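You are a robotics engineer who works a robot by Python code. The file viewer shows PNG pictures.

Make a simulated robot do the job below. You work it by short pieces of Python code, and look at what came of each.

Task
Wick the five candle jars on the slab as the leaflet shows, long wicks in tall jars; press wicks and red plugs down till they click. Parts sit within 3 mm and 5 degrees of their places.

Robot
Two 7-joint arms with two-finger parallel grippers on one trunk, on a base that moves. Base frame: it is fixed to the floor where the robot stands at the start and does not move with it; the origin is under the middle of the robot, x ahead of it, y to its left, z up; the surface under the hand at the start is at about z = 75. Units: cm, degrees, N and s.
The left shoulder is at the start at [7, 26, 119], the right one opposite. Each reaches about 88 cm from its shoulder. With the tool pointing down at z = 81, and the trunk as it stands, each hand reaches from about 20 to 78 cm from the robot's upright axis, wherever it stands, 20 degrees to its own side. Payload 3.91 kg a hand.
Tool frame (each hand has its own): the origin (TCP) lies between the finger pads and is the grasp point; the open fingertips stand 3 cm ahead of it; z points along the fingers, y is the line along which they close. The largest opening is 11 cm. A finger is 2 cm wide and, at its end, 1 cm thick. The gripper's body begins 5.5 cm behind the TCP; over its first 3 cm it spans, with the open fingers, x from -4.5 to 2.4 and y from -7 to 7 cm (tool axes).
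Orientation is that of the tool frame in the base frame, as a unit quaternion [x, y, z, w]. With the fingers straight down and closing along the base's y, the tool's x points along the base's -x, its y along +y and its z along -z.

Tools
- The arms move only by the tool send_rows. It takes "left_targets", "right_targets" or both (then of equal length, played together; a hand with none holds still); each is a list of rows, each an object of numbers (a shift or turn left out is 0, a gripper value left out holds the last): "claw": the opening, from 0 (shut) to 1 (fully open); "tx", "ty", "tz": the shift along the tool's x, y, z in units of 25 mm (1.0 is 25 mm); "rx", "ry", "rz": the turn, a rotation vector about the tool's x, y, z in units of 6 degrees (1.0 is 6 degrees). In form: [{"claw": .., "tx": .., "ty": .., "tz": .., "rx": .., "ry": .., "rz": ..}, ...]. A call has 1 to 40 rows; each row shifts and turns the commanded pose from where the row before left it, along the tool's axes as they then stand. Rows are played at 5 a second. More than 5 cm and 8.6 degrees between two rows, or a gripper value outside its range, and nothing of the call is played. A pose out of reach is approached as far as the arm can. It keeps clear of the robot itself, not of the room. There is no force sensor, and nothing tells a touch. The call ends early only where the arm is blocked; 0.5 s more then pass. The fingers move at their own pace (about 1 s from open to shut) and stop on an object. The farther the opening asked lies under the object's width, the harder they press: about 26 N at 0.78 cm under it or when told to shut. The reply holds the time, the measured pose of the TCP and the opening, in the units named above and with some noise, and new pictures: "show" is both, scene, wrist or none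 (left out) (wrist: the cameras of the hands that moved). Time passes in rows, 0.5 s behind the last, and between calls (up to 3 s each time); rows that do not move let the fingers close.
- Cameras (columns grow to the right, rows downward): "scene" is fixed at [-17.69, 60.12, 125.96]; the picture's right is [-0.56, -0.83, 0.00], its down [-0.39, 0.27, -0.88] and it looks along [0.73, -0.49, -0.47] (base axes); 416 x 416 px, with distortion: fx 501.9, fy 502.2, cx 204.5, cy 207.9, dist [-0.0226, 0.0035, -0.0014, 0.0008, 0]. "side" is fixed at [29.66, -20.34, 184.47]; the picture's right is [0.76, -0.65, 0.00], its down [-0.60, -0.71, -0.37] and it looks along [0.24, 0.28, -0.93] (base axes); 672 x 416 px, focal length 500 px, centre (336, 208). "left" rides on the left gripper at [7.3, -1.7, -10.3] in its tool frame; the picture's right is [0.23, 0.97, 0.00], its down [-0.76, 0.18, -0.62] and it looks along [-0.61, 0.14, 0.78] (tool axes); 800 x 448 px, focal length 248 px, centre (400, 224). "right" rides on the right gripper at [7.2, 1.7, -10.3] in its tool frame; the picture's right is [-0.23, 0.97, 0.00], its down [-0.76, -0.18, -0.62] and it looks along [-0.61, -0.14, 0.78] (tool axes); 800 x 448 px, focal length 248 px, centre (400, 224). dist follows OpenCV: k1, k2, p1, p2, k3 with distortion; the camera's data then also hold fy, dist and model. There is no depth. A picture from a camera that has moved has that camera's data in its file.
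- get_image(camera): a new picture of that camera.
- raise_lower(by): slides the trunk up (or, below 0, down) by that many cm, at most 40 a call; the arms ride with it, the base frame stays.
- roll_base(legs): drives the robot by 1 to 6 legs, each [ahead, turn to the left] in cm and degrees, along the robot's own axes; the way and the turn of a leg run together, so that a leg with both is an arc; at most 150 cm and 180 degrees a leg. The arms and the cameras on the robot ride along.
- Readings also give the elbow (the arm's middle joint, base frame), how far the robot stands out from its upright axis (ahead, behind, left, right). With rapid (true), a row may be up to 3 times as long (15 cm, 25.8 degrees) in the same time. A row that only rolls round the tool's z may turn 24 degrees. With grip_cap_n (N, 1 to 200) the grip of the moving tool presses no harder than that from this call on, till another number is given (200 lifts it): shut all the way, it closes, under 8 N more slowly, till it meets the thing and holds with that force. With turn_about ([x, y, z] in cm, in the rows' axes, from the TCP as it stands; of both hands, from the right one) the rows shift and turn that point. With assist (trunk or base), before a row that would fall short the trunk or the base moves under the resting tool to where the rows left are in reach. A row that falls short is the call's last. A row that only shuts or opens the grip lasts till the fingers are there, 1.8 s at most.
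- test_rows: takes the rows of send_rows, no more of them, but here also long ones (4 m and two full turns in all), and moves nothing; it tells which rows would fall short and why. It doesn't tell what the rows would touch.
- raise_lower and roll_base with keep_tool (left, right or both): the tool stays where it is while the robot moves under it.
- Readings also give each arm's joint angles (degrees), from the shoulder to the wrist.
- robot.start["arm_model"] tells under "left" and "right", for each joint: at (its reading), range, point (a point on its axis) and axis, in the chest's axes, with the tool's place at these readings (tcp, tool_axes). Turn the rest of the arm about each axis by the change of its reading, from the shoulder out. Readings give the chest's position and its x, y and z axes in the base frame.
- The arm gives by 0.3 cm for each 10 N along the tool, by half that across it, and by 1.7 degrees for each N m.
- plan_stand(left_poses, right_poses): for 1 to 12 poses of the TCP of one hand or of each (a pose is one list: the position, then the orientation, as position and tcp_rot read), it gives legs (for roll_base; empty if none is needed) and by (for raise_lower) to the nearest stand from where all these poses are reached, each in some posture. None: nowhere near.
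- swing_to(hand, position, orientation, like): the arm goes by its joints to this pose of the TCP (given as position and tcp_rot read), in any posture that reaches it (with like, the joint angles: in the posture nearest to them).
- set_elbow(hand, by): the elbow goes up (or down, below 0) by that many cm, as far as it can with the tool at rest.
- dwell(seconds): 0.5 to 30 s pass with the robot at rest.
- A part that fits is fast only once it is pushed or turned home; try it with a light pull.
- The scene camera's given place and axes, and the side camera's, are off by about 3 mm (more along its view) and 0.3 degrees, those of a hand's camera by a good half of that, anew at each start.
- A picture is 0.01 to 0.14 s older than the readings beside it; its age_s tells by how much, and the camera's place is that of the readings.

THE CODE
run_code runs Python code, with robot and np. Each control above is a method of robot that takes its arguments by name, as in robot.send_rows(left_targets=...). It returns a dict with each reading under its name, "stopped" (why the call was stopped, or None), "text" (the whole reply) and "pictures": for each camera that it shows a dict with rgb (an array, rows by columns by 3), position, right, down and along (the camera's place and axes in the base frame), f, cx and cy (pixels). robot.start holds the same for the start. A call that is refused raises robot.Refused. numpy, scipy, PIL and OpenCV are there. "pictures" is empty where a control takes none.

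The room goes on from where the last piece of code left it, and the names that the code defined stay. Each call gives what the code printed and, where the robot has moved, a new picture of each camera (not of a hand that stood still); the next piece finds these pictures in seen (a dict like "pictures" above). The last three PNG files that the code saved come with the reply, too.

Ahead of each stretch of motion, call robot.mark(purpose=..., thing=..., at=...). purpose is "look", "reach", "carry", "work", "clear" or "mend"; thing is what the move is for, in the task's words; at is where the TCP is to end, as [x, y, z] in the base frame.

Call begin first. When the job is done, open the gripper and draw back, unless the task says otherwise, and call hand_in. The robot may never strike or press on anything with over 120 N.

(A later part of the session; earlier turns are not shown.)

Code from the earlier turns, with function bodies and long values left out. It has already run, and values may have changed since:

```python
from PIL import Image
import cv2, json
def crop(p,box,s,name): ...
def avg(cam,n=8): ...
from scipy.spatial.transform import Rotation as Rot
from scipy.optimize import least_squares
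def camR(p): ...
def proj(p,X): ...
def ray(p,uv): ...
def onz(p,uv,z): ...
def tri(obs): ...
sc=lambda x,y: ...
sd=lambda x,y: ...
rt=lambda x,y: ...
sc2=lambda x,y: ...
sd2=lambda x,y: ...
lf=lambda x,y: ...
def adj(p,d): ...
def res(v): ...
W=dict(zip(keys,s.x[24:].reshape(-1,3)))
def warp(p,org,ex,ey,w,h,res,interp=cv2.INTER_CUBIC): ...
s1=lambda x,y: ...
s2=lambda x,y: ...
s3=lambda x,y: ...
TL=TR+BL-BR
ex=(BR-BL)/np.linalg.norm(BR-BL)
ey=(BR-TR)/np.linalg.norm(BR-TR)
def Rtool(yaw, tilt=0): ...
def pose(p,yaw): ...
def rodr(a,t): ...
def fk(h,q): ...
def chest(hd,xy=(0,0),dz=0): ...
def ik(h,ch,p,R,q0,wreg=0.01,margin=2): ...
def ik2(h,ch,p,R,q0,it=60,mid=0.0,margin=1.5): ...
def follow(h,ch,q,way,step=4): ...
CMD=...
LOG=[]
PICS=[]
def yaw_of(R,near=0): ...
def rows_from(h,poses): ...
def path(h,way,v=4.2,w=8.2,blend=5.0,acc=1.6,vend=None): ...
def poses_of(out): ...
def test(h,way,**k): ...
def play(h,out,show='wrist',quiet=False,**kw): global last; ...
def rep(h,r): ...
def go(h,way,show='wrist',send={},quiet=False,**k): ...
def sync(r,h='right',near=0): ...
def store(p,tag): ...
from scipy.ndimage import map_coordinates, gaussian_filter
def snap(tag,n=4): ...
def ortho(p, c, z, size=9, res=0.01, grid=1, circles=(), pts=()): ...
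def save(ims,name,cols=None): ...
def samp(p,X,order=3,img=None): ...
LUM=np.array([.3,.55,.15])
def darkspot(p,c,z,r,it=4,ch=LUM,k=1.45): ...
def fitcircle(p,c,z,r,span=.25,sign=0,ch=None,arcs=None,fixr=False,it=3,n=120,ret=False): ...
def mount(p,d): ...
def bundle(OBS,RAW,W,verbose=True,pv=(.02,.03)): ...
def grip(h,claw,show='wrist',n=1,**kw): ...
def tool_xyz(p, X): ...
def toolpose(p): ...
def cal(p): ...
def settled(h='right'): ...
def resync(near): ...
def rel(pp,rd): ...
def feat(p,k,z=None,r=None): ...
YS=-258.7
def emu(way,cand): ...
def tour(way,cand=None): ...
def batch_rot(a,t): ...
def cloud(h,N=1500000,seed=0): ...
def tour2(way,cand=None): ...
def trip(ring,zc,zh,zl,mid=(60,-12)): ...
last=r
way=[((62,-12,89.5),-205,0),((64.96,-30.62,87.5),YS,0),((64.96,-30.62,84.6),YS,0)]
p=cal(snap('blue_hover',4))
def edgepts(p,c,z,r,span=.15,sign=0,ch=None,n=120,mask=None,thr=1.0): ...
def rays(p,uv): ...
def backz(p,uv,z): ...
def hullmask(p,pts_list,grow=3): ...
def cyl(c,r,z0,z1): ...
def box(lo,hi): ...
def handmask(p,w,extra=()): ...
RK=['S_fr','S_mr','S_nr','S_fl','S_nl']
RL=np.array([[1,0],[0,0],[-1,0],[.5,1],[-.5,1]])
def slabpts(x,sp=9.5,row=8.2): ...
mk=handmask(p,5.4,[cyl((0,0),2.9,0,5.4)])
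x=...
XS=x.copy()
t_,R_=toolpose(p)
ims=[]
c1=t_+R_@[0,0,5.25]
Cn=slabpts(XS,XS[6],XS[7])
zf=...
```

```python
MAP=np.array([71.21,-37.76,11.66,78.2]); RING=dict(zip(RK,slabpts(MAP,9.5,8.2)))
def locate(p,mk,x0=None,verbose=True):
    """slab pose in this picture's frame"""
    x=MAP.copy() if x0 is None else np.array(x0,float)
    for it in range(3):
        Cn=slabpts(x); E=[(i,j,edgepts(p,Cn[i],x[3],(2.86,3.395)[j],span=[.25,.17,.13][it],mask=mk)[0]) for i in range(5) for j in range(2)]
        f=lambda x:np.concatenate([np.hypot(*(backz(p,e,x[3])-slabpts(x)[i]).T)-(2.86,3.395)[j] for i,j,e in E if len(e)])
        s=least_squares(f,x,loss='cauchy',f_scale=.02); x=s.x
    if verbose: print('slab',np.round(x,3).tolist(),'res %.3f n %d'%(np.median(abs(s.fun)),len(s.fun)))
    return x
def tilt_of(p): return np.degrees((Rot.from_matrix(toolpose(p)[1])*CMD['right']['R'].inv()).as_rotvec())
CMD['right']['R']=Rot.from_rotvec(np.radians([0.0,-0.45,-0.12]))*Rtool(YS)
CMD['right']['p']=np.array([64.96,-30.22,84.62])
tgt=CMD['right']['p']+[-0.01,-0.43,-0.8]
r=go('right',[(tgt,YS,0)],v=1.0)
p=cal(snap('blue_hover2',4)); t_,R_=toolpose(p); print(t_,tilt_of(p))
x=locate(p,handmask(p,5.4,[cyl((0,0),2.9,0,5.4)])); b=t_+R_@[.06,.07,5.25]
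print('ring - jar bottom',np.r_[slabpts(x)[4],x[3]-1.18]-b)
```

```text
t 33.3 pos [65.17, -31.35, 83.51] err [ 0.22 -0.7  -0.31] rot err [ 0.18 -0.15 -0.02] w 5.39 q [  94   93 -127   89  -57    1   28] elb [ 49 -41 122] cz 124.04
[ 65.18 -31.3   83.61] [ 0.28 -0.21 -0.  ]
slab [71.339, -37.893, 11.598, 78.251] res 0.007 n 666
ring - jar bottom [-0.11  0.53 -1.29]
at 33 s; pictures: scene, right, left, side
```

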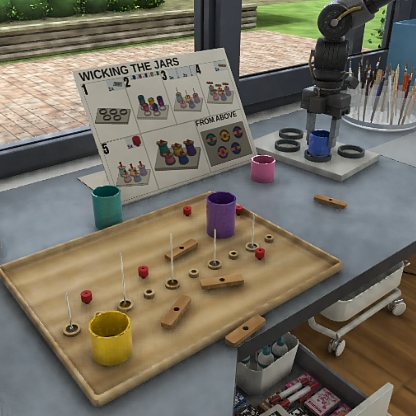

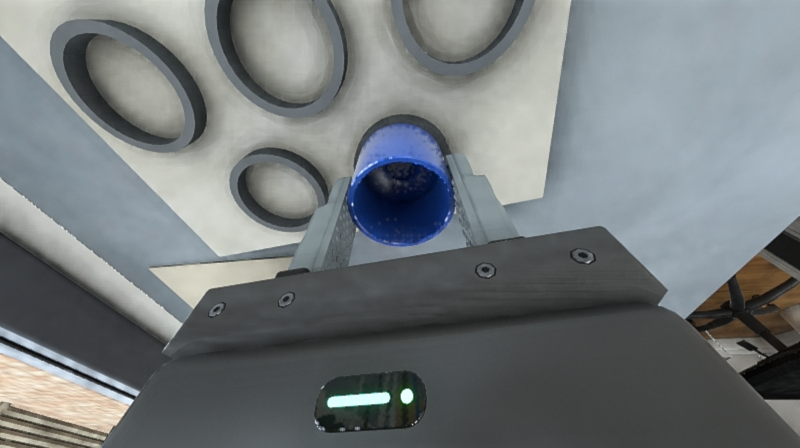

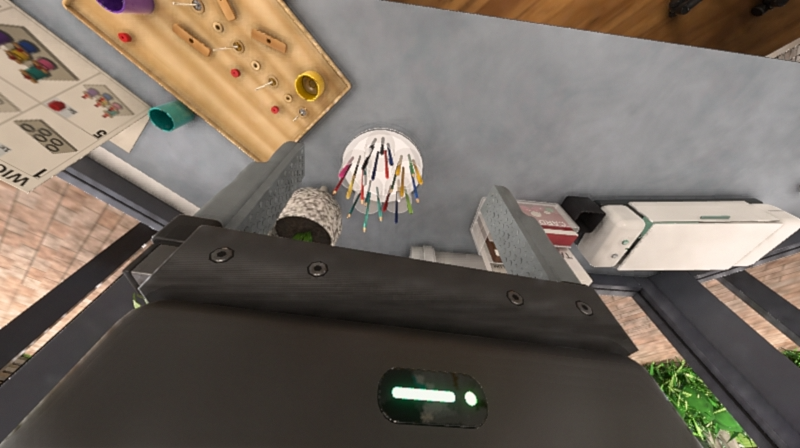

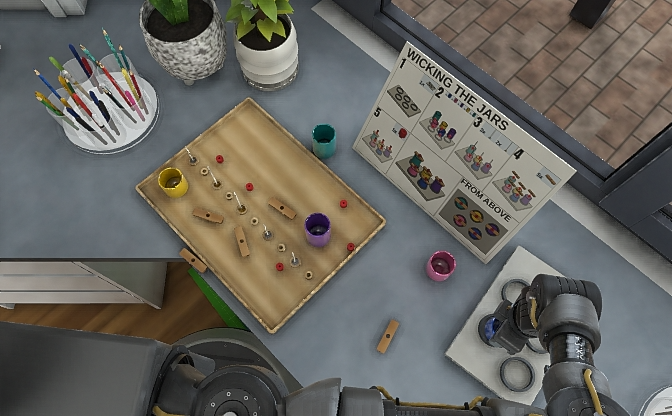

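```python
for c_,y_,r_ in LOG[-4:]: print(c_,r_['time_s'],r_['right_position'],r_['chest position'],r_['chest axes'],r_['right_joint angles'],r_['robot x, y, heading'])
mk2=handmask(p,5.4,[cyl((0,0),2.9,0,5.4)])
def relpose(p,mk,x0=None):
    """tool pose in the map frame, from the rings"""
    x=locate(p,mk,x0,False); t,R=toolpose(p); Rz=Rot.from_euler('z',MAP[2]-x[2],degrees=True).as_matrix()
    return Rz@(t-[x[0],x[1],x[3]])+[MAP[0],MAP[1],MAP[3]]
print('before',relpose(cal(PICS[-2]),mk2),relpose(p,mk2),'reply pic',relpose(cal(last['pictures']['right']),mk2))
for i in range(3):
    r=robot.dwell(seconds=1.0); last=r; pp=cal(avg('right',2))
    print(r['time_s'],r['right_position'],r['chest position'],r['right_joint angles'],toolpose(pp)[0],np.round(relpose(pp,mk2),3).tolist())
```

```text
[77.58 29.78 80.26] 16.7 [77.74, 29.89, 80.38] [-1.2, 0.79, 107.64] [[0.5261, 0.8504, 0.0003], [-0.8504, 0.526, -0.0124], [-0.0108, 0.0063, 0.9999]] [94.4, 23.9, -148.5, 25.1, -61.2, 52.1, -113.5] [-0.09, -0.02, 58.5]
[60. 23. 93.] 25.0 [60.0, 22.93, 93.03] [-1.32, 0.61, 119.0] [[0.5261, 0.8504, 0.0004], [-0.8503, 0.5261, -0.0119], [-0.0103, 0.0059, 0.9999]] [106.5, 51.1, -116.9, 100.5, -73.6, 7.6, -28.5] [-0.09, -0.02, 58.5]
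[ 64.96 -30.62  84.6 ] 32.4 [65.02, -30.35, 84.59] [-1.56, -0.44, 124.03] [[0.7297, 0.6836, 0.0111], [-0.6836, 0.7298, -0.0063], [-0.0124, -0.0029, 0.9999]] [95.1, 92.8, -125.1, 92.0, -60.4, -1.4, 30.8] [-0.02, -0.07, 43.0]
[ 64.95 -30.65  83.82] 33.3 [65.17, -31.35, 83.51] [-1.64, 0.02, 124.04] [[0.7296, 0.6838, 0.0093], [-0.6838, 0.7297, -0.0081], [-0.0123, -0.0004, 0.9999]] [93.6, 92.7, -126.9, 89.3, -56.9, 0.6, 28.5] [-0.01, -0.06, 43.0]
before [ 64.97 -30.18  84.62] [ 65.05 -31.17  83.56] reply pic [ 65.05 -31.17  83.56]
34.3 [65.06, -30.92, 83.69] [-1.46, -0.4, 124.06] [93.9, 92.4, -126.4, 90.5, -58.1, -0.4, 29.9] [ 65.15 -30.68  83.69] [64.995, -30.741, 83.734]
35.3 [65.07, -30.96, 83.6] [-1.39, -0.98, 124.04] [94.1, 92.2, -126.1, 91.1, -58.5, -0.8, 30.6] [ 65.06 -30.87  83.72] [65.005, -30.82, 83.619]
36.3 [65.04, -30.97, 83.7] [-1.38, -1.11, 124.08] [94.1, 92.3, -126.1, 91.2, -58.6, -0.8, 30.6] [ 65.14 -30.89  83.68] [64.991, -30.916, 83.641]
at 36 s; pictures: scene, right, left, side
```

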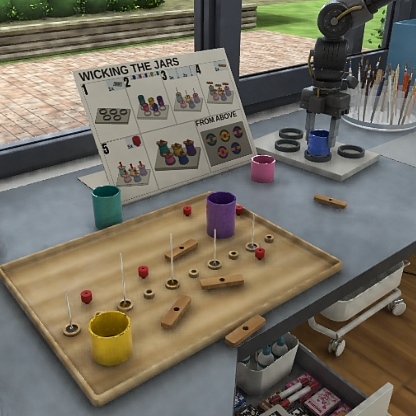

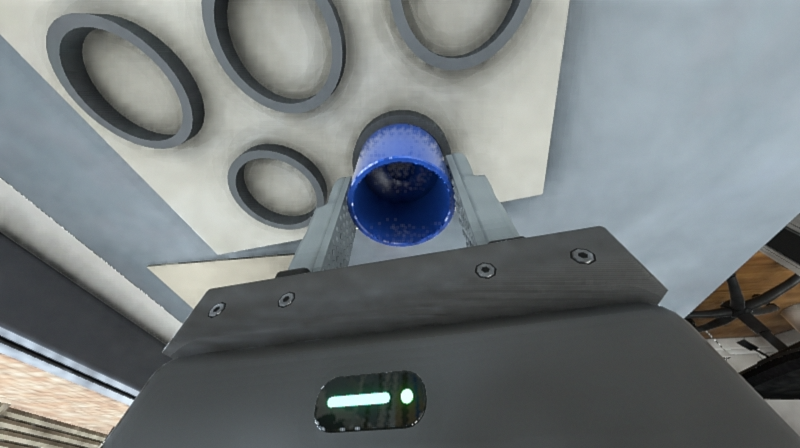

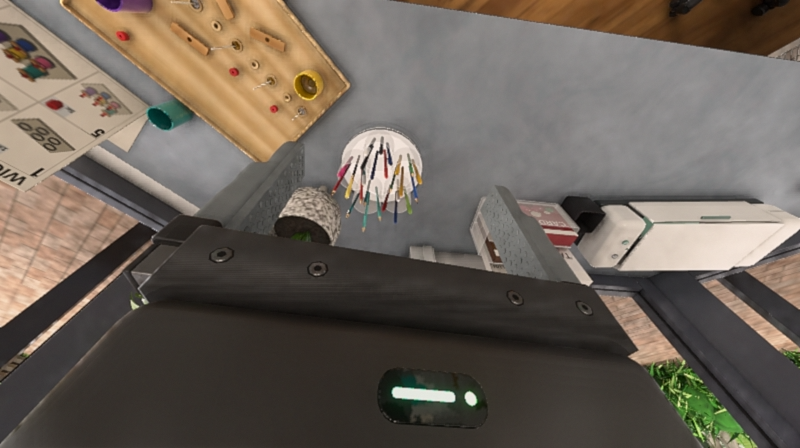

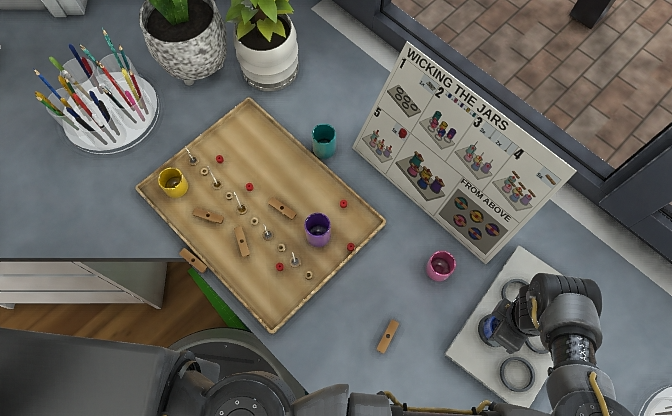

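```python
def tiltc(r): a=r['chest axes']; return (a[0][2],a[1][2])
print(tiltc(last))
for i in range(10):
    r=robot.dwell(seconds=0.5); last=r; pp=cal(avg('right',1))
    print(r['time_s'],r['right_position'],r['chest position'],tiltc(r),r['right_joint angles'],np.round(relpose(pp,mk2),3).tolist())
```

```text
(0.0139, -0.0009)
36.8 [65.08, -31.12, 83.63] [-1.33, -1.18, 124.07] (0.0145, -0.0001) [94.1, 92.4, -126.1, 91.2, -58.7, -0.9, 30.5] [64.981, -30.989, 83.612]
37.3 [65.18, -30.99, 83.67] [-1.42, -1.1, 124.03] (0.0142, -0.0007) [94.1, 92.3, -126.1, 91.2, -58.6, -0.8, 30.6] [64.991, -30.928, 83.625]
37.8 [65.18, -31.0, 83.66] [-1.42, -1.12, 124.03] (0.0142, -0.0006) [94.1, 92.3, -126.1, 91.2, -58.6, -0.8, 30.6] [64.993, -30.947, 83.608]
38.4 [65.18, -31.01, 83.65] [-1.41, -1.14, 124.03] (0.0143, -0.0004) [94.1, 92.3, -126.1, 91.2, -58.6, -0.8, 30.6] [64.996, -30.953, 83.603]
38.9 [65.19, -31.01, 83.65] [-1.41, -1.14, 124.03] (0.0143, -0.0003) [94.1, 92.3, -126.1, 91.2, -58.6, -0.8, 30.6] [64.997, -30.959, 83.603]
39.4 [65.18, -31.01, 83.65] [-1.41, -1.14, 124.03] (0.0143, -0.0004) [94.1, 92.3, -126.1, 91.2, -58.6, -0.8, 30.6] [64.995, -30.958, 83.603]
39.9 [65.18, -31.01, 83.65] [-1.41, -1.14, 124.03] (0.0143, -0.0004) [94.1, 92.3, -126.1, 91.2, -58.6, -0.8, 30.6] [64.995, -30.956, 83.603]
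40.4 [65.18, -31.01, 83.65] [-1.41, -1.14, 124.03] (0.0143, -0.0004) [94.1, 92.3, -126.1, 91.2, -58.6, -0.8, 30.6] [64.994, -30.955, 83.603]
40.9 [65.18, -31.01, 83.65] [-1.41, -1.14, 124.03] (0.0143, -0.0004) [94.1, 92.3, -126.1, 91.2, -58.6, -0.8, 30.6] [64.994, -30.956, 83.604]
41.4 [65.18, -31.01, 83.65] [-1.41, -1.14, 124.03] (0.0143, -0.0004) [94.1, 92.3, -126.1, 91.2, -58.6, -0.8, 30.6] [64.994, -30.955, 83.603]
at 41 s; pictures: scene, side
```

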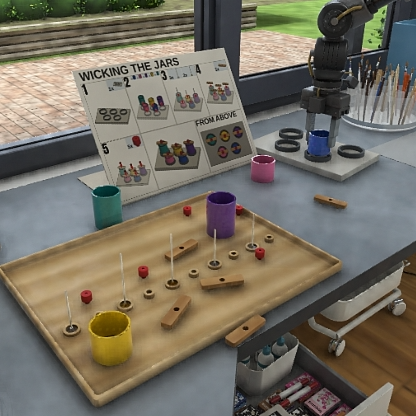

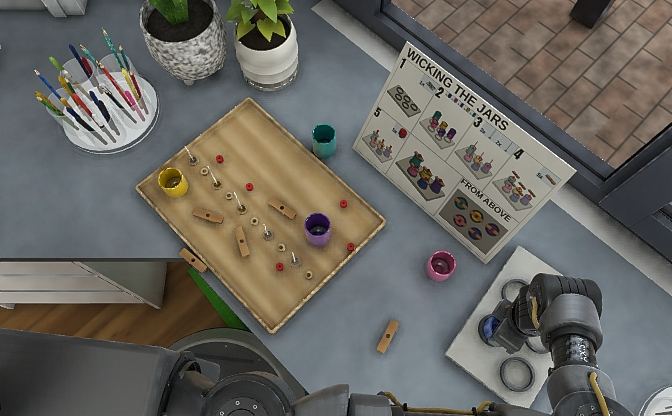

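```python
p=cal(snap('blue_hover3',4)); t_,R_=toolpose(p); x=locate(p,mk2); print(tilt_of(p),last['right_tcp_rot'])
b=t_+R_@[.06,.07,5.25]; d=np.r_[slabpts(x)[4],x[3]-1.18]-b; print('ring - jar bottom',d)
CMD['right']['p']=relpose(p,mk2); P0=CMD['right']['p'].copy()
r=go('right',[(P0+[d[0],d[1],0],YS,0),],v=.4)
p=cal(snap('blue_hover4',3)); t_,R_=toolpose(p); x=locate(p,mk2); b=t_+R_@[.06,.07,5.25]; d=np.r_[slabpts(x)[4],x[3]-1.18]-b; print('ring - jar bottom',d,tiltc(r),relpose(p,mk2))
```

```text
slab [71.387, -37.744, 11.722, 78.198] res 0.008 n 702
[ 0.19 -0.24  0.05] [0.773, -0.634, 0.001, -0.002]
ring - jar bottom [-0.06  0.32 -1.33]
t 42.0 pos [64.98, -30.82, 83.65] err [ 0.04 -0.19  0.05] rot err [-0.06 -0.25 -0.1 ] w 5.39 q [  94   92 -126   92  -59   -1   31] elb [ 50 -41 122] cz 124.03
slab [71.285, -37.858, 11.706, 78.166] res 0.007 n 702
ring - jar bottom [ 0.01  0.03 -1.46] (0.0142, -0.0005) [ 64.93 -30.66  83.73]
at 42 s; pictures: scene, right, side
```

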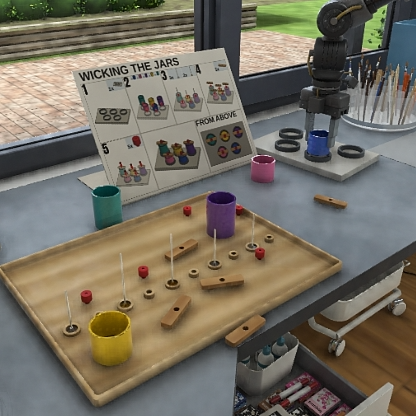

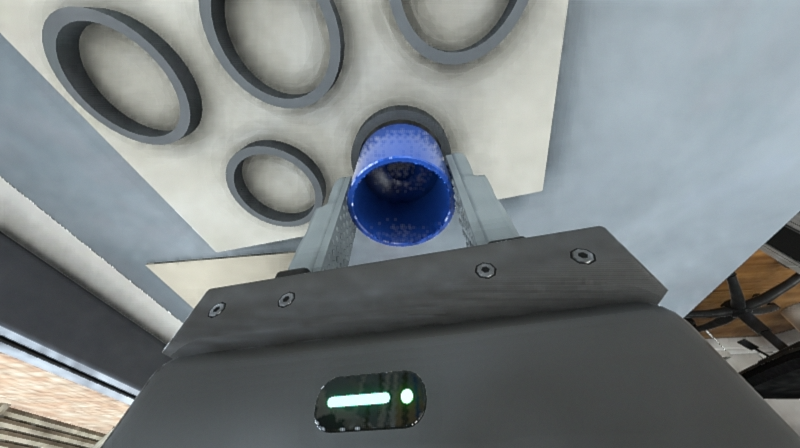

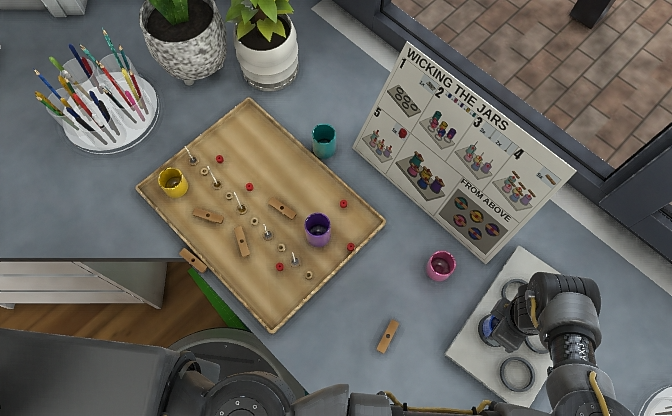

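```python
r=go('right',[(CMD['right']['p']+[0,0,-1.52],YS,0)],v=.5)
p=cal(snap('blue_down',3)); t_,R_=toolpose(p); x=locate(p,mk2); b=t_+R_@[.06,.07,5.25]; d=np.r_[slabpts(x)[4],x[3]-1.18]-b; print('ring - jar bottom',d,tiltc(r),relpose(p,mk2),CMD['right']['p'])
crop(p,(320,90,500,260),6,'a.png')
```

```text
t 43.1 pos [65.02, -30.84, 82.41] err [ 0.08 -0.21  0.33] rot err [-0.09  0.07 -0.1 ] w 5.39 q [  92   90 -128   90  -55    0   32] elb [ 50 -40 122] cz 124.07
slab [71.356, -37.707, 11.565, 78.168] res 0.006 n 678
ring - jar bottom [-0.01  0.06 -0.08] (0.0147, -0.0005) [ 64.98 -30.67  82.35] [ 64.94 -30.63  82.08]
at 43 s; pictures: scene, right, side, a.png
```

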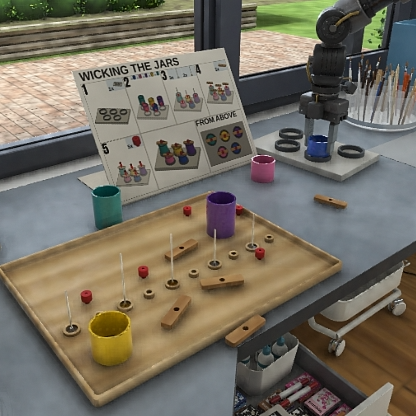

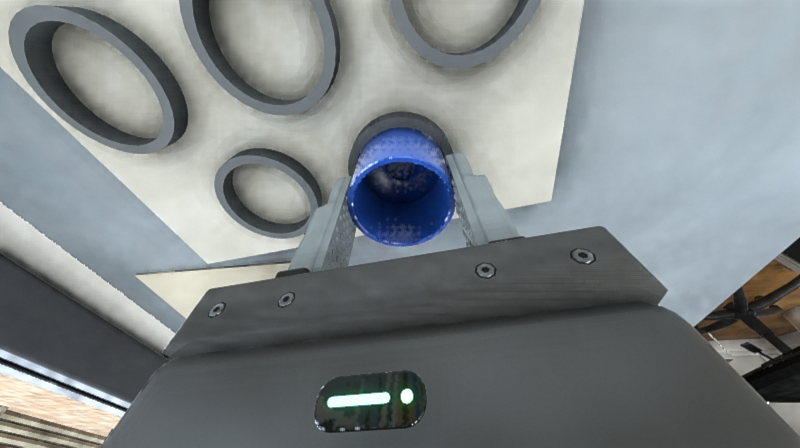

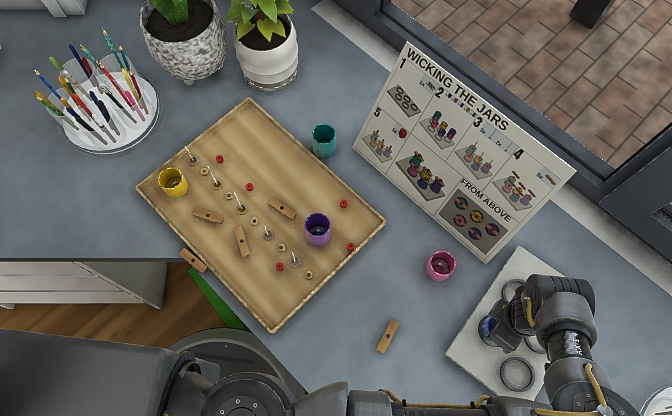

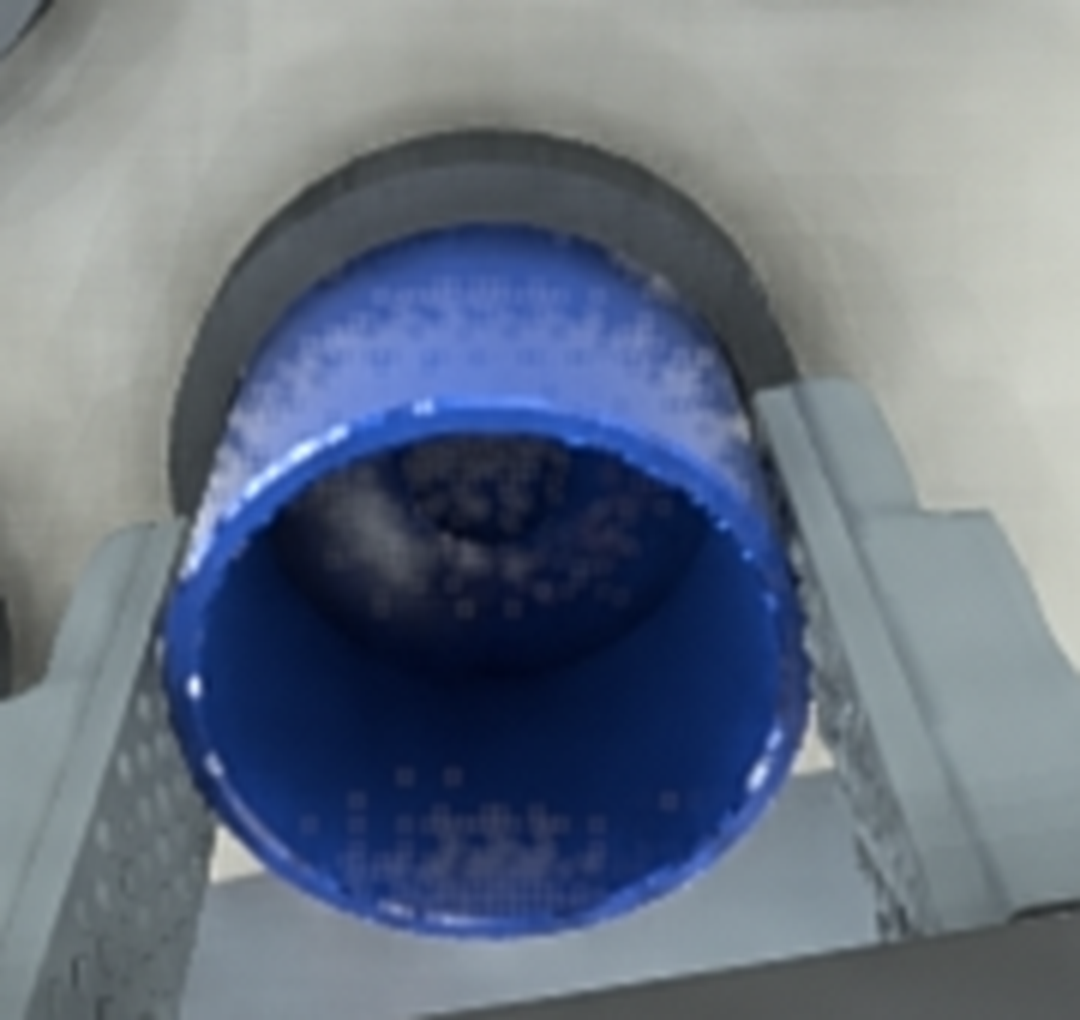

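```python
def via(z): return ((60,-12,z),-205)
TA=[((64.9,-30.7,90),YS),via(90),((66.1,26.55,90),-150),((66.1,26.55,82.5),-150),((66.1,26.55,90),-150),via(90),((80.5,-35.8,90),YS),((80.5,-35.8,84),YS),((80.5,-35.8,92),YS),via(90),((45,25,92),-160),((32.5,41.2,92),-150),((32.5,41.2,80.5),-150),((32.5,41.2,92),-150),((45,25,92),-160),via(90),((61.9,-39.7,93),YS),((61.9,-39.7,84),YS)]
TB=[((64.9,-30.7,90),YS),via(90),((40.3,35.4,90),-150),((40.3,35.4,86),-150),((40.3,35.4,96),-150),via(93),((80.5,-35.8,97),YS),((80.5,-35.8,88),YS),((80.5,-35.8,93),YS),via(90),((42.4,8.6,90),-180),((42.4,8.6,84),-180),((42.4,8.6,88),-180),via(92),((61.9,-39.7,97),YS),((61.9,-39.7,88),YS)]
TC=[((64.9,-30.7,90),YS),via(90),((35,20,90),-171),((25.3,23.5,88),-171),((25.3,23.5,78.3),-171),((25.3,23.5,88),-171),((42,10,90),-180),((39.1,9.6,79),-180),((45,5,88),-200),((50,-17,86),-250),((47.3,-17,78.3),-250),((52,-17,88),-250),((74,-28.7,92),YS),via(90),((39.6,44.4,90),-150),((39.6,44.4,84),-150)]
for cand in [(-4.4,-7.2,58,0),(-4.4,-7.2,58,3),(-5,-7,54,2),(-3.5,-7.5,65,2),(-3.5,-7.5,65,5)]:
    print(cand,[tour2(T,cand) for T in (TA,TB,TC)])
```

```text
(-4.4, -7.2, 58, 0) ['ok', 'ok', 'ok']
(-4.4, -7.2, 58, 3) ['ok', 'ok', 'ok']
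(-5, -7, 54, 2) ['4 | joint 3 | 2.9', 'ok', '16 | joint 3 | 6.1']
(-3.5, -7.5, 65, 2) ['ok', 'ok', 'ok']
(-3.5, -7.5, 65, 5) ['ok', 'ok', 'ok']
at 43 s; pictures: scene, side
```

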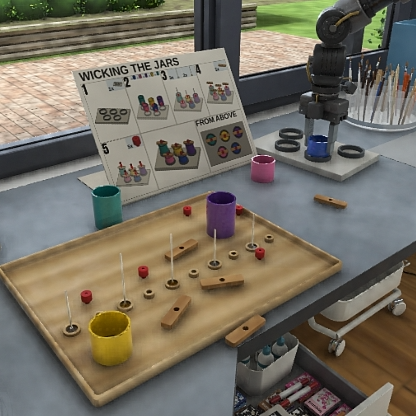

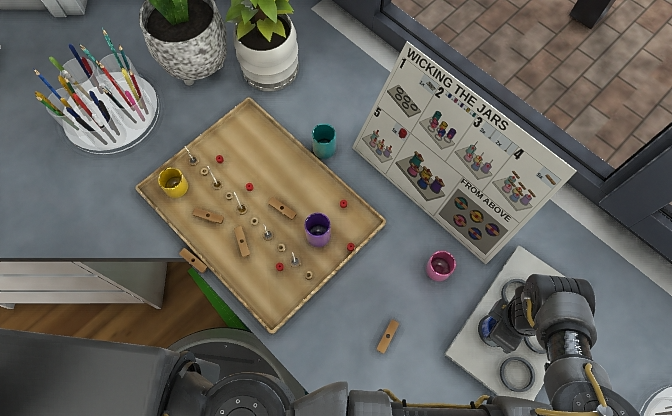

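```python
def still(n=1,claw=None):
    c=CMD['right']; return np.array([np.r_[c['p'],c['yaw'],c['claw'] if claw is None else claw]]*n)
def chain(*parts):
    """parts: ('grip',claw) or (way,kwargs); returns rows' poses"""
    keep=dict(CMD['right']); outs=[]
    for a in parts:
        o=still(1,a[1]) if isinstance(a[0],str) else path('right',a[0],**(a[1] if len(a)>1 else {}))
        outs.append(o); CMD['right'].update(p=o[-1][:3].copy(),yaw=float(o[-1][3]),claw=float(o[-1][4]))
    CMD['right'].update(keep); return np.vstack(outs)
def safe(out,**kw):
    t=robot.test_rows(right_targets=rows_from('right',poses_of(out[:40])))['text']
    if 'every row' not in t: print(len(out),t); raise RuntimeError('not in reach')
    return play('right',out,**kw)
robot.mark(purpose='clear',thing='blue jar',at=[62,-18,91])
P0=CMD['right']['p']
r=safe(chain(('grip',.68),([((P0[0],P0[1],90),YS,None),((62,-18,91),-225,None)],dict(blend=3))),show='none')
robot.mark(purpose='reach',thing='teal jar',at=[66.1,26.55,82.7])
r=robot.roll_base(legs=[[0,19],[-8.5,0]]); last=r; print(r['text'])
for i in range(3):
    r=robot.dwell(seconds=.5); last=r; print(r['right_position'],r['chest position'],tiltc(r))
```

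```text
t 46.8 pos [62.14, -19.18, 90.78] err [ 0.14 -1.18 -0.22] rot err [ 0.42 -0.18 -0.03] w 7.51 q [  93   89 -110  108  -73   -4   17] elb [ 51 -39 123] cz 124.08
time_s: 49.6
left_position: [-8.51, 43.95, 134.35]
left_tcp_rot: [-0.518, 0.856, -0.001, 0.001]
left_gripper_width: 11.01
left_joint angles: [161.6, 24.0, -134.7, 99.3, -79.9, 59.7, 143.9]
left_elbow: [-29.15, 28.94, 156.67]
right_position: [60.98, -4.63, 90.7]
right_tcp_rot: [0.974, -0.225, -0.002, -0.001]
right_gripper_width: 7.51
right_joint angles: [94.3, 88.2, -108.8, 112.6, -76.3, -5.2, 21.9]
right_elbow: [57.69, -27.35, 123.1]
trunk travel left (down, up): [-74.8, 19.2]
robot x, y, heading: [-3.83, -7.67, 62.1]
stands out: [48.8, 28.4, 47.6, 70.2]
chest position: [-3.98, -7.39, 123.73]
chest axes: [[0.4651, 0.8852, -0.0018], [-0.8852, 0.4651, -0.0015], [-0.0005, 0.0023, 1.0]]
[61.03, -4.68, 90.65] [-3.84, -7.59, 123.84] (-0.0007, 0.0001)
[61.04, -4.71, 90.65] [-3.85, -7.59, 123.76] (-0.0002, 0.0004)
[61.03, -4.72, 90.66] [-3.87, -7.6, 123.76] (-0.0001, 0.0004)
at 51 s; pictures: scene, right, left, side
```

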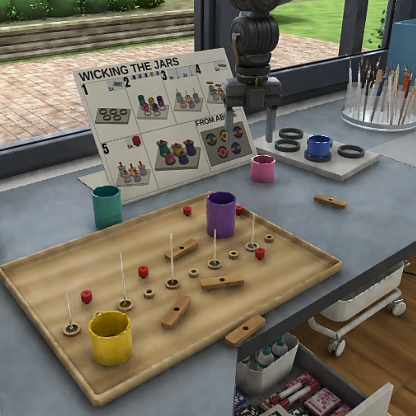

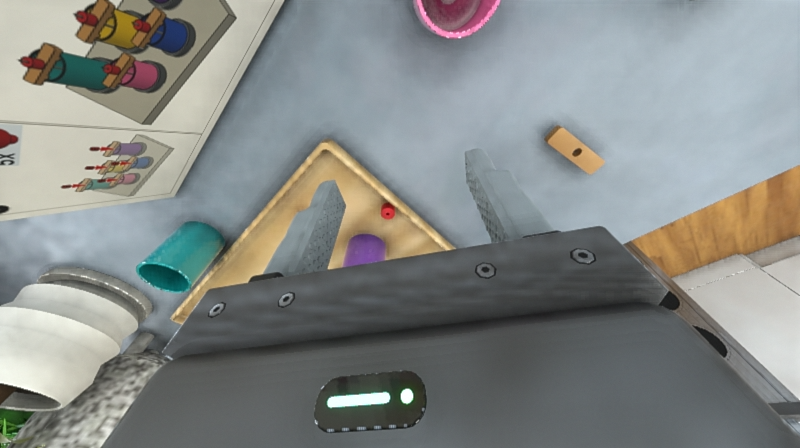

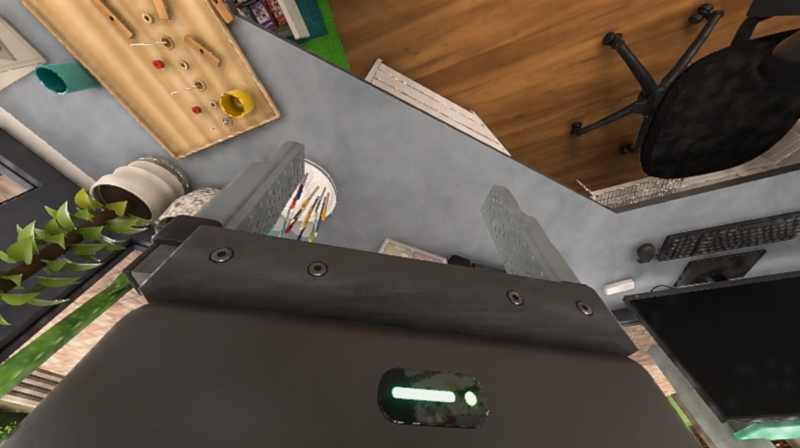

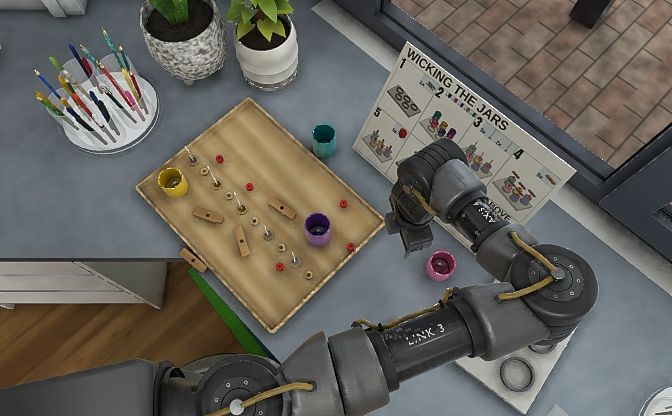

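```python
BASE=np.array([-3.83,-7.67,62.1,0])
p=cal(snap('after_shift',6)); t_,R_=toolpose(p); y_=yaw_of(Rot.from_matrix(R_),-206); yr=yaw_of(Rot.from_quat(last['right_tcp_rot']),-206)
print(t_,y_,yr,np.degrees((Rot.from_matrix(R_)*Rtool(y_).inv()).as_rotvec()),np.degrees((Rot.from_quat(last['right_tcp_rot'])*Rtool(y_).inv()).as_rotvec()))
Image.fromarray(warp(p,TL+ey*14+ex*0+[.3,0,0],ex,ey,27,15.5,.018)).save('a.png')
crop(p,(520,110,630,190),10,'b.png')
```

```text
[61.17 -4.69 90.76] -205.82839510104762 -206.0145170118973 [ 0.26  0.29 -0.  ] [ 0.3   0.28 -0.19]
at 51 s; pictures: a.png, b.png
```

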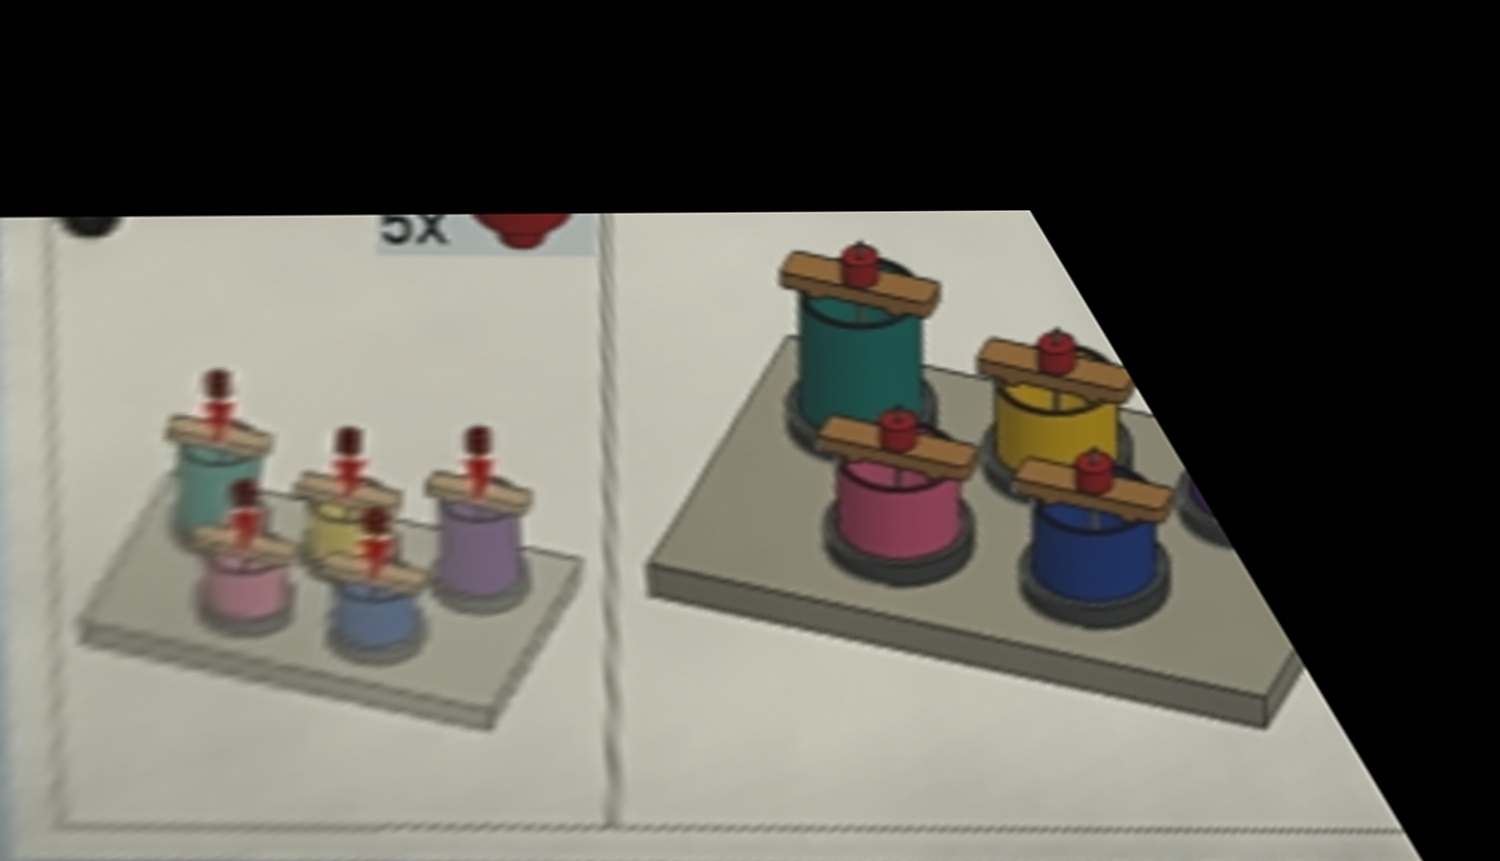

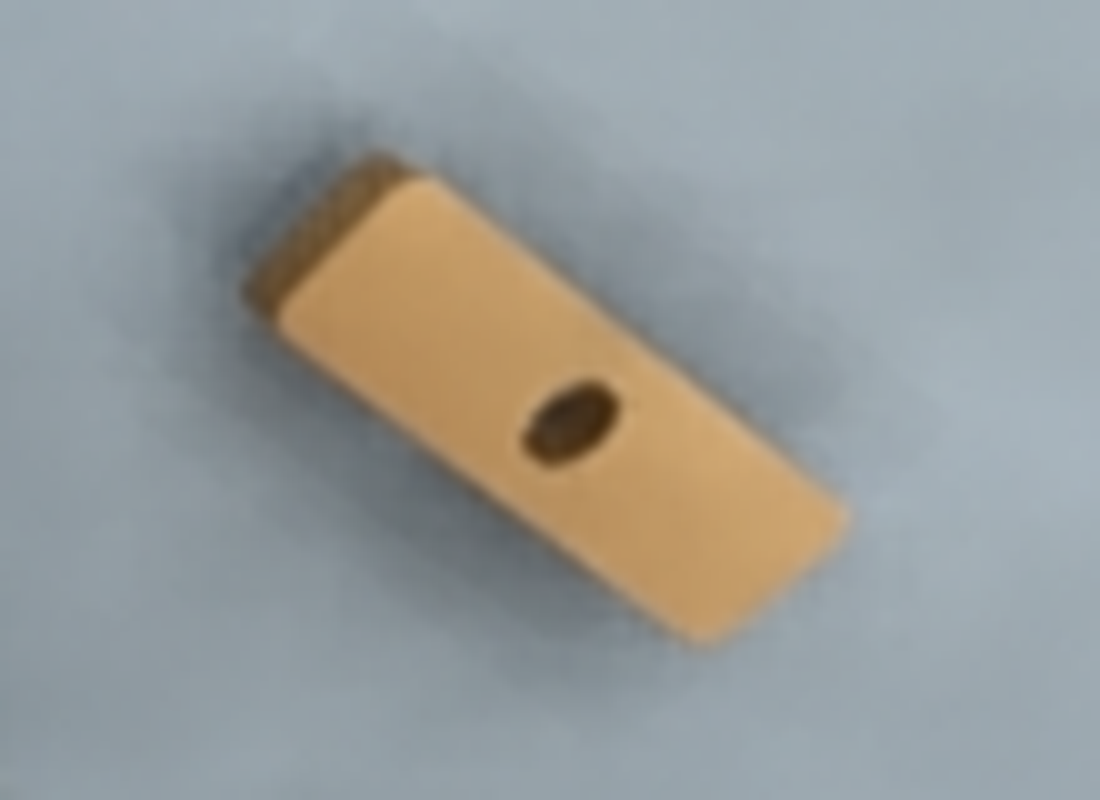

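```python
CMD['right'].update(p=np.array([61.1,-4.7,90.7]),yaw=-205.9,R=Rot.from_rotvec(np.radians([.27,.27,0]))*Rtool(-205.9))
x_,y_=W['teal'][:2]
r=safe(chain(([((x_,y_,91),-165,.7),((x_,y_,82.75),-165,.7,2.0)],dict(blend=5))))
p=cal(snap('teal_open',3)); print(toolpose(p)[0],tilt_of(p),tiltc(r))
def rimfit(p,c0,z,ch=None,span=.2,r0=2.48,mask=None,fixr=False,it=3):
    c=np.array(c0[:2],float); r_=r0
    for i in range(it):
        uv,a,g=edgepts(p,c,z,r_,span=max(span*.7**i,.12),sign=1,ch=ch,mask=mask,thr=.5); E=backz(p,uv,z)
        s=least_squares(lambda x:np.hypot(*(E-x[:2]).T)-(r0 if fixr else x[2]),np.r_[c,r_],loss='cauchy',f_scale=.015); c=s.x[:2]; r_=r0 if fixr else s.x[2]
    return c,r_,round(float(np.median(abs(s.fun))),3),len(E)
f=rimfit(p,W['teal'],82.5,span=.3); print(f,tool_xyz(p,np.r_[f[0],82.5]))
save([ortho(p,W['teal'],82.5,size=8,circles=[(f[0][0],f[0][1],f[1])])],'a.png')
```

```text
t 55.1 pos [65.55, 26.85, 83.11] err [-0.55  0.3   0.36] rot err [-0.01  0.11 -0.18] w 7.57 q [  83   31 -118   42  -64   19  -26] elb [ 53   8 118] cz 123.82
[65.65 26.87 83.06] [-0.06  0.18 -0.12] (-0.0001, -0.0001)
(array([66.33, 26.5 ]), np.float64(2.50949182856694), 0.016, 120) [0.57 0.53 0.56]
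at 55 s; pictures: scene, right, side, a.png
```

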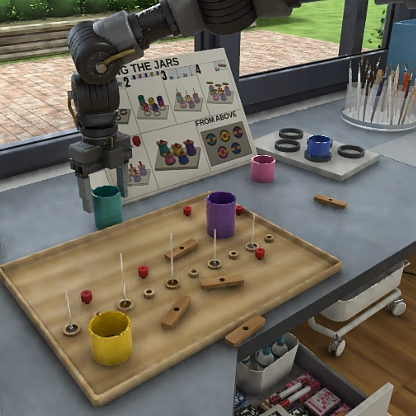

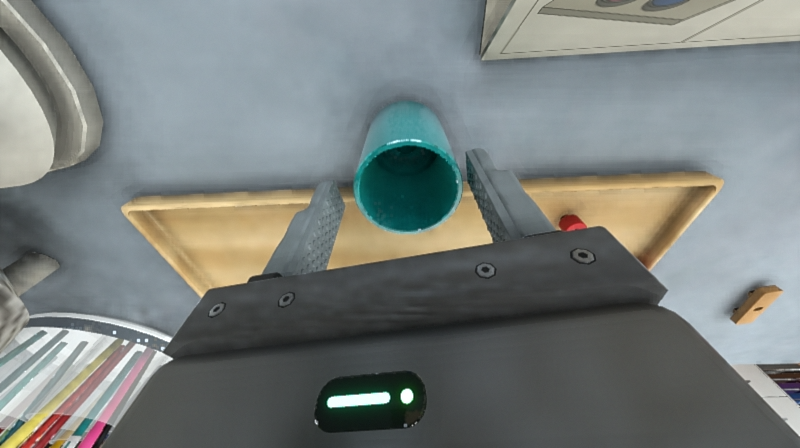

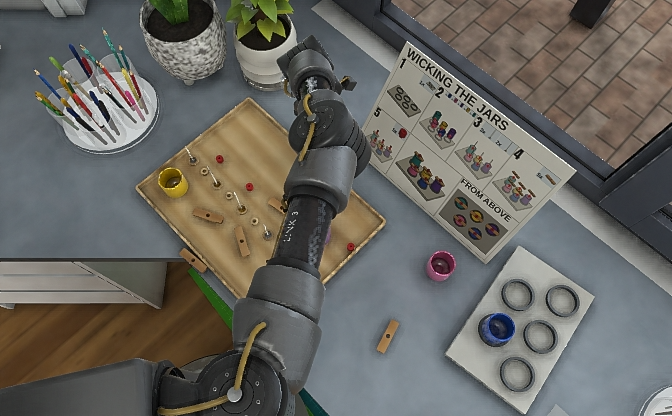

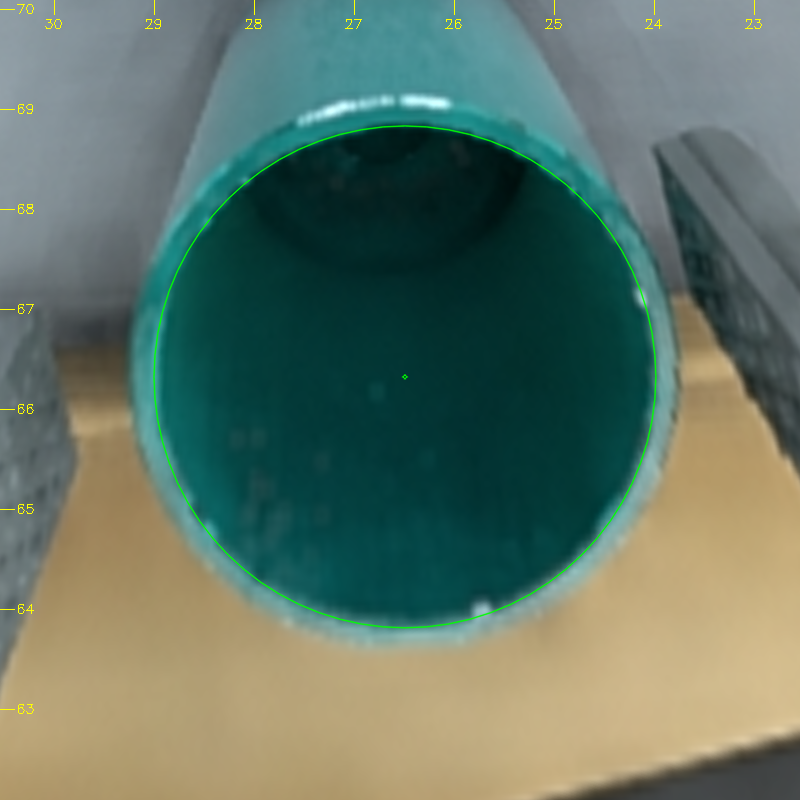

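```python
def inhand(p,z0=.25,r0=2.48,ch=None):
    """held jar's rim centre in the tool frame; depth from the rim's known radius"""
    t_,R_=toolpose(p); c0=t_+R_@[.06,.05,z0]; f=rimfit(p,c0,c0[2],ch=ch,span=.25)
    X=np.r_[f[0],c0[2]]; X2=p['position']+(X-p['position'])*r0/f[1]
    return tool_xyz(p,X),tool_xyz(p,X2),f[1:]
def ringcenter(p,k,mk):
    x=locate(p,mk); return np.r_[slabpts(x)[RK.index(k)],x[3]-1.18]
CMD['right']['p']=np.array([65.6,26.86,83.08])
P1=CMD['right']['p']+Rtool(-165).apply([.58,.48,.2])
r=safe(chain(([(P1,-165,None)],dict(v=1)),('grip',0.)))
p=cal(snap('teal_grip',3)); print(toolpose(p)[0],tilt_of(p),inhand(p))
x_,y_=RING['S_fr']
wayT=[((P1[0],P1[1],92.5),-165,0),((62,-10,92.5),-215,0),((x_,y_,91),YS,0),((x_,y_,87.0),YS,0,2)]
robot.mark(purpose='carry',thing='teal jar',at=[x_,y_,84.8])
t=test('right',wayT)
```

```text
t 57.1 pos [66.25, 26.55, 82.93] err [-0.03  0.    0.05] rot err [ 0.13 -0.1   0.29] w 5.47 q [  83   31 -119   40  -63   20  -28] elb [ 53   8 118] cz 123.82
[66.36 26.54 83.  ] [0.02 0.05 0.37] (array([0.01, 0.1 , 0.25]), array([-0.01,  0.1 ,  0.28]), (np.float64(2.47197140767994), 0.012, 120))
22 rows
every row is in reach
at 57 s; pictures: scene, right, side
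```

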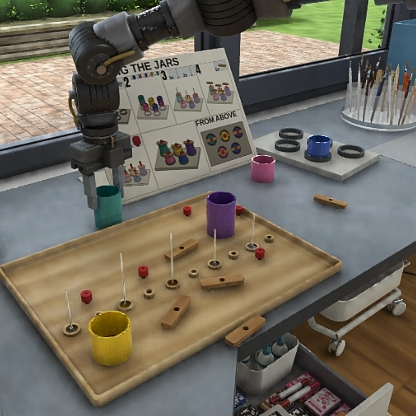

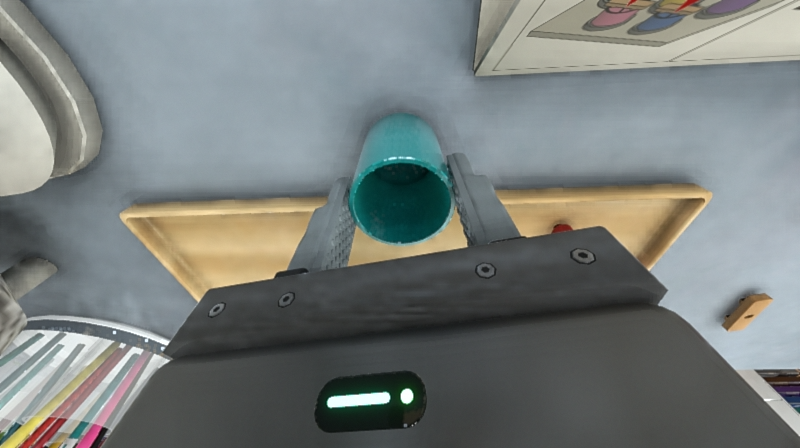

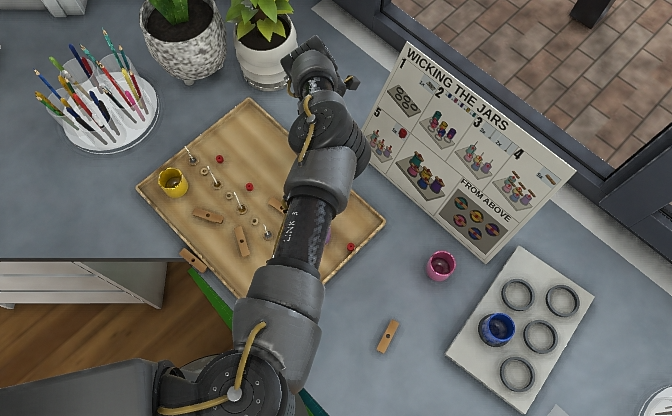

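```python
JARS={'blue':('S_nl',5.0)}
def jarmask(p,grow=3):
    x=MAP; L=[cyl(RING[k],2.9,77,77.1+h) for k,h in JARS.values()]
    return hullmask(p,L,grow) if L else np.zeros(p['rgb'].shape[:2],bool)
def jar_err(p,k,H,ih=None):
    mk=handmask(p,5.4,[cyl((0,0),2.9,0,H+.4)])|jarmask(p,5)
    ih=inhand(p)[1] if ih is None else ih
    t_,R_=toolpose(p); b=t_+R_@(ih+[0,0,H]); x=locate(p,mk); d=np.r_[slabpts(x)[RK.index(k)],x[3]-1.18]-b
    print('in hand',ih,'ring - jar bottom',d,'true-cmd',relpose(p,mk)-CMD['right']['p'],'tilt',tilt_of(p)); return d
r=safe(path('right',wayT))
p=cal(snap('teal_hover',3)); d=jar_err(p,'S_fr',7.5); print(tiltc(r))
```

```text
t 61.9 pos [80.49, -35.92, 87.06] err [-0.02 -0.08  0.06] rot err [ 0.02 -0.16  0.06] w 5.47 q [  52   88 -102   35  -55   38   10] elb [ 57 -29 121] cz 123.69
slab [71.295, -37.757, 11.728, 78.095] res 0.007 n 528
in hand [-0.08  0.06  0.45] ring - jar bottom [ 0.09 -0.1  -2.15] true-cmd [-0.05  0.02  0.12] tilt [ 0.12 -0.24  0.11]
(-0.0001, 0.0003)
at 62 s; pictures: scene, right, side
```

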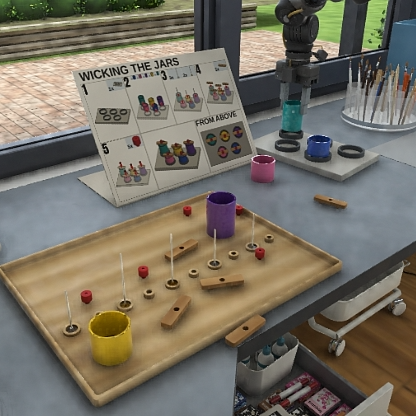

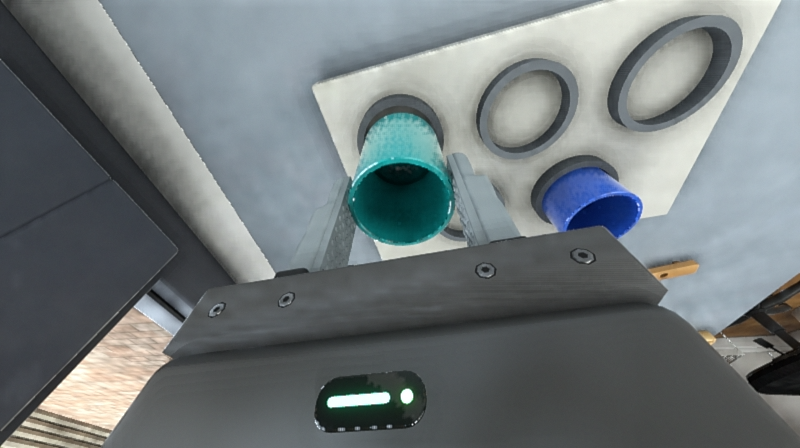

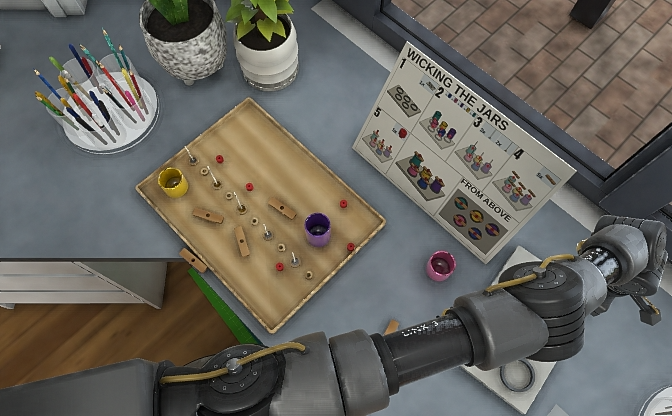

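```python
def footfit(p,zb,R0=2.75,ch=None,show=False):
    t_,R_=toolpose(p); c0=t_+R_@[0,.05,zb]; c=c0[:2].copy(); r_=R0; dd=p['position'][:2]-c; a0=np.arctan2(dd[1],dd[0])
    for i in range(2):
        uv,a,g=edgepts(p,c,c0[2],R0,span=.22,mask=handmask(p,5.45)&False,n=240,thr=.5); k=np.cos(a-a0)>.55; E=backz(p,uv[k],c0[2])
        s=least_squares(lambda x:np.hypot(*(E-x[:2]).T)-R0,c,loss='cauchy',f_scale=.015); c=s.x
    s2=least_squares(lambda x:np.hypot(*(E-x[:2]).T)-x[2],np.r_[c,R0],loss='cauchy',f_scale=.015)
    return tool_xyz(p,np.r_[c,c0[2]]),round(float(np.median(abs(s.fun))),3),tool_xyz(p,np.r_[s2.x[:2],c0[2]]),s2.x[2].round(3)
print('teal',footfit(p,7.95))
for tg_ in ['blue_hover','blue_hover4']: 
    pb=cal([q for q in PICS if q['tag']==tg_][0]); print('blue',footfit(pb,5.3),inhand(pb,.3))
t_,R_=toolpose(p); c0=t_+R_@[-.08,.06,7.95]; c1=t_+R_@[-.08,.06,.45]
save([ortho(p,c0,c0[2],size=8,circles=[(c0[0],c0[1],2.75)]),ortho(p,c1,c1[2],size=8,circles=[(c1[0],c1[1],2.75),(c1[0],c1[1],2.48)])],'a.png')
```

```text
teal (array([-0.09,  0.04,  7.95]), 0.01, array([-0.19,  0.02,  7.95]), np.float64(2.836))
blue (array([-0.03,  0.02,  5.3 ]), 0.011, array([-0.11,  0.  ,  5.3 ]), np.float64(2.824)) (array([0.03, 0.06, 0.3 ]), array([0.05, 0.07, 0.26]), (np.float64(2.488766308387164), 0.014, 118))
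blue (array([-0.03,  0.02,  5.3 ]), 0.007, array([-0.11,  0.01,  5.3 ]), np.float64(2.82)) (array([0.03, 0.07, 0.3 ]), array([0.05, 0.07, 0.26]), (np.float64(2.4890804378508116), 0.017, 119))
at 62 s; pictures: a.png
```

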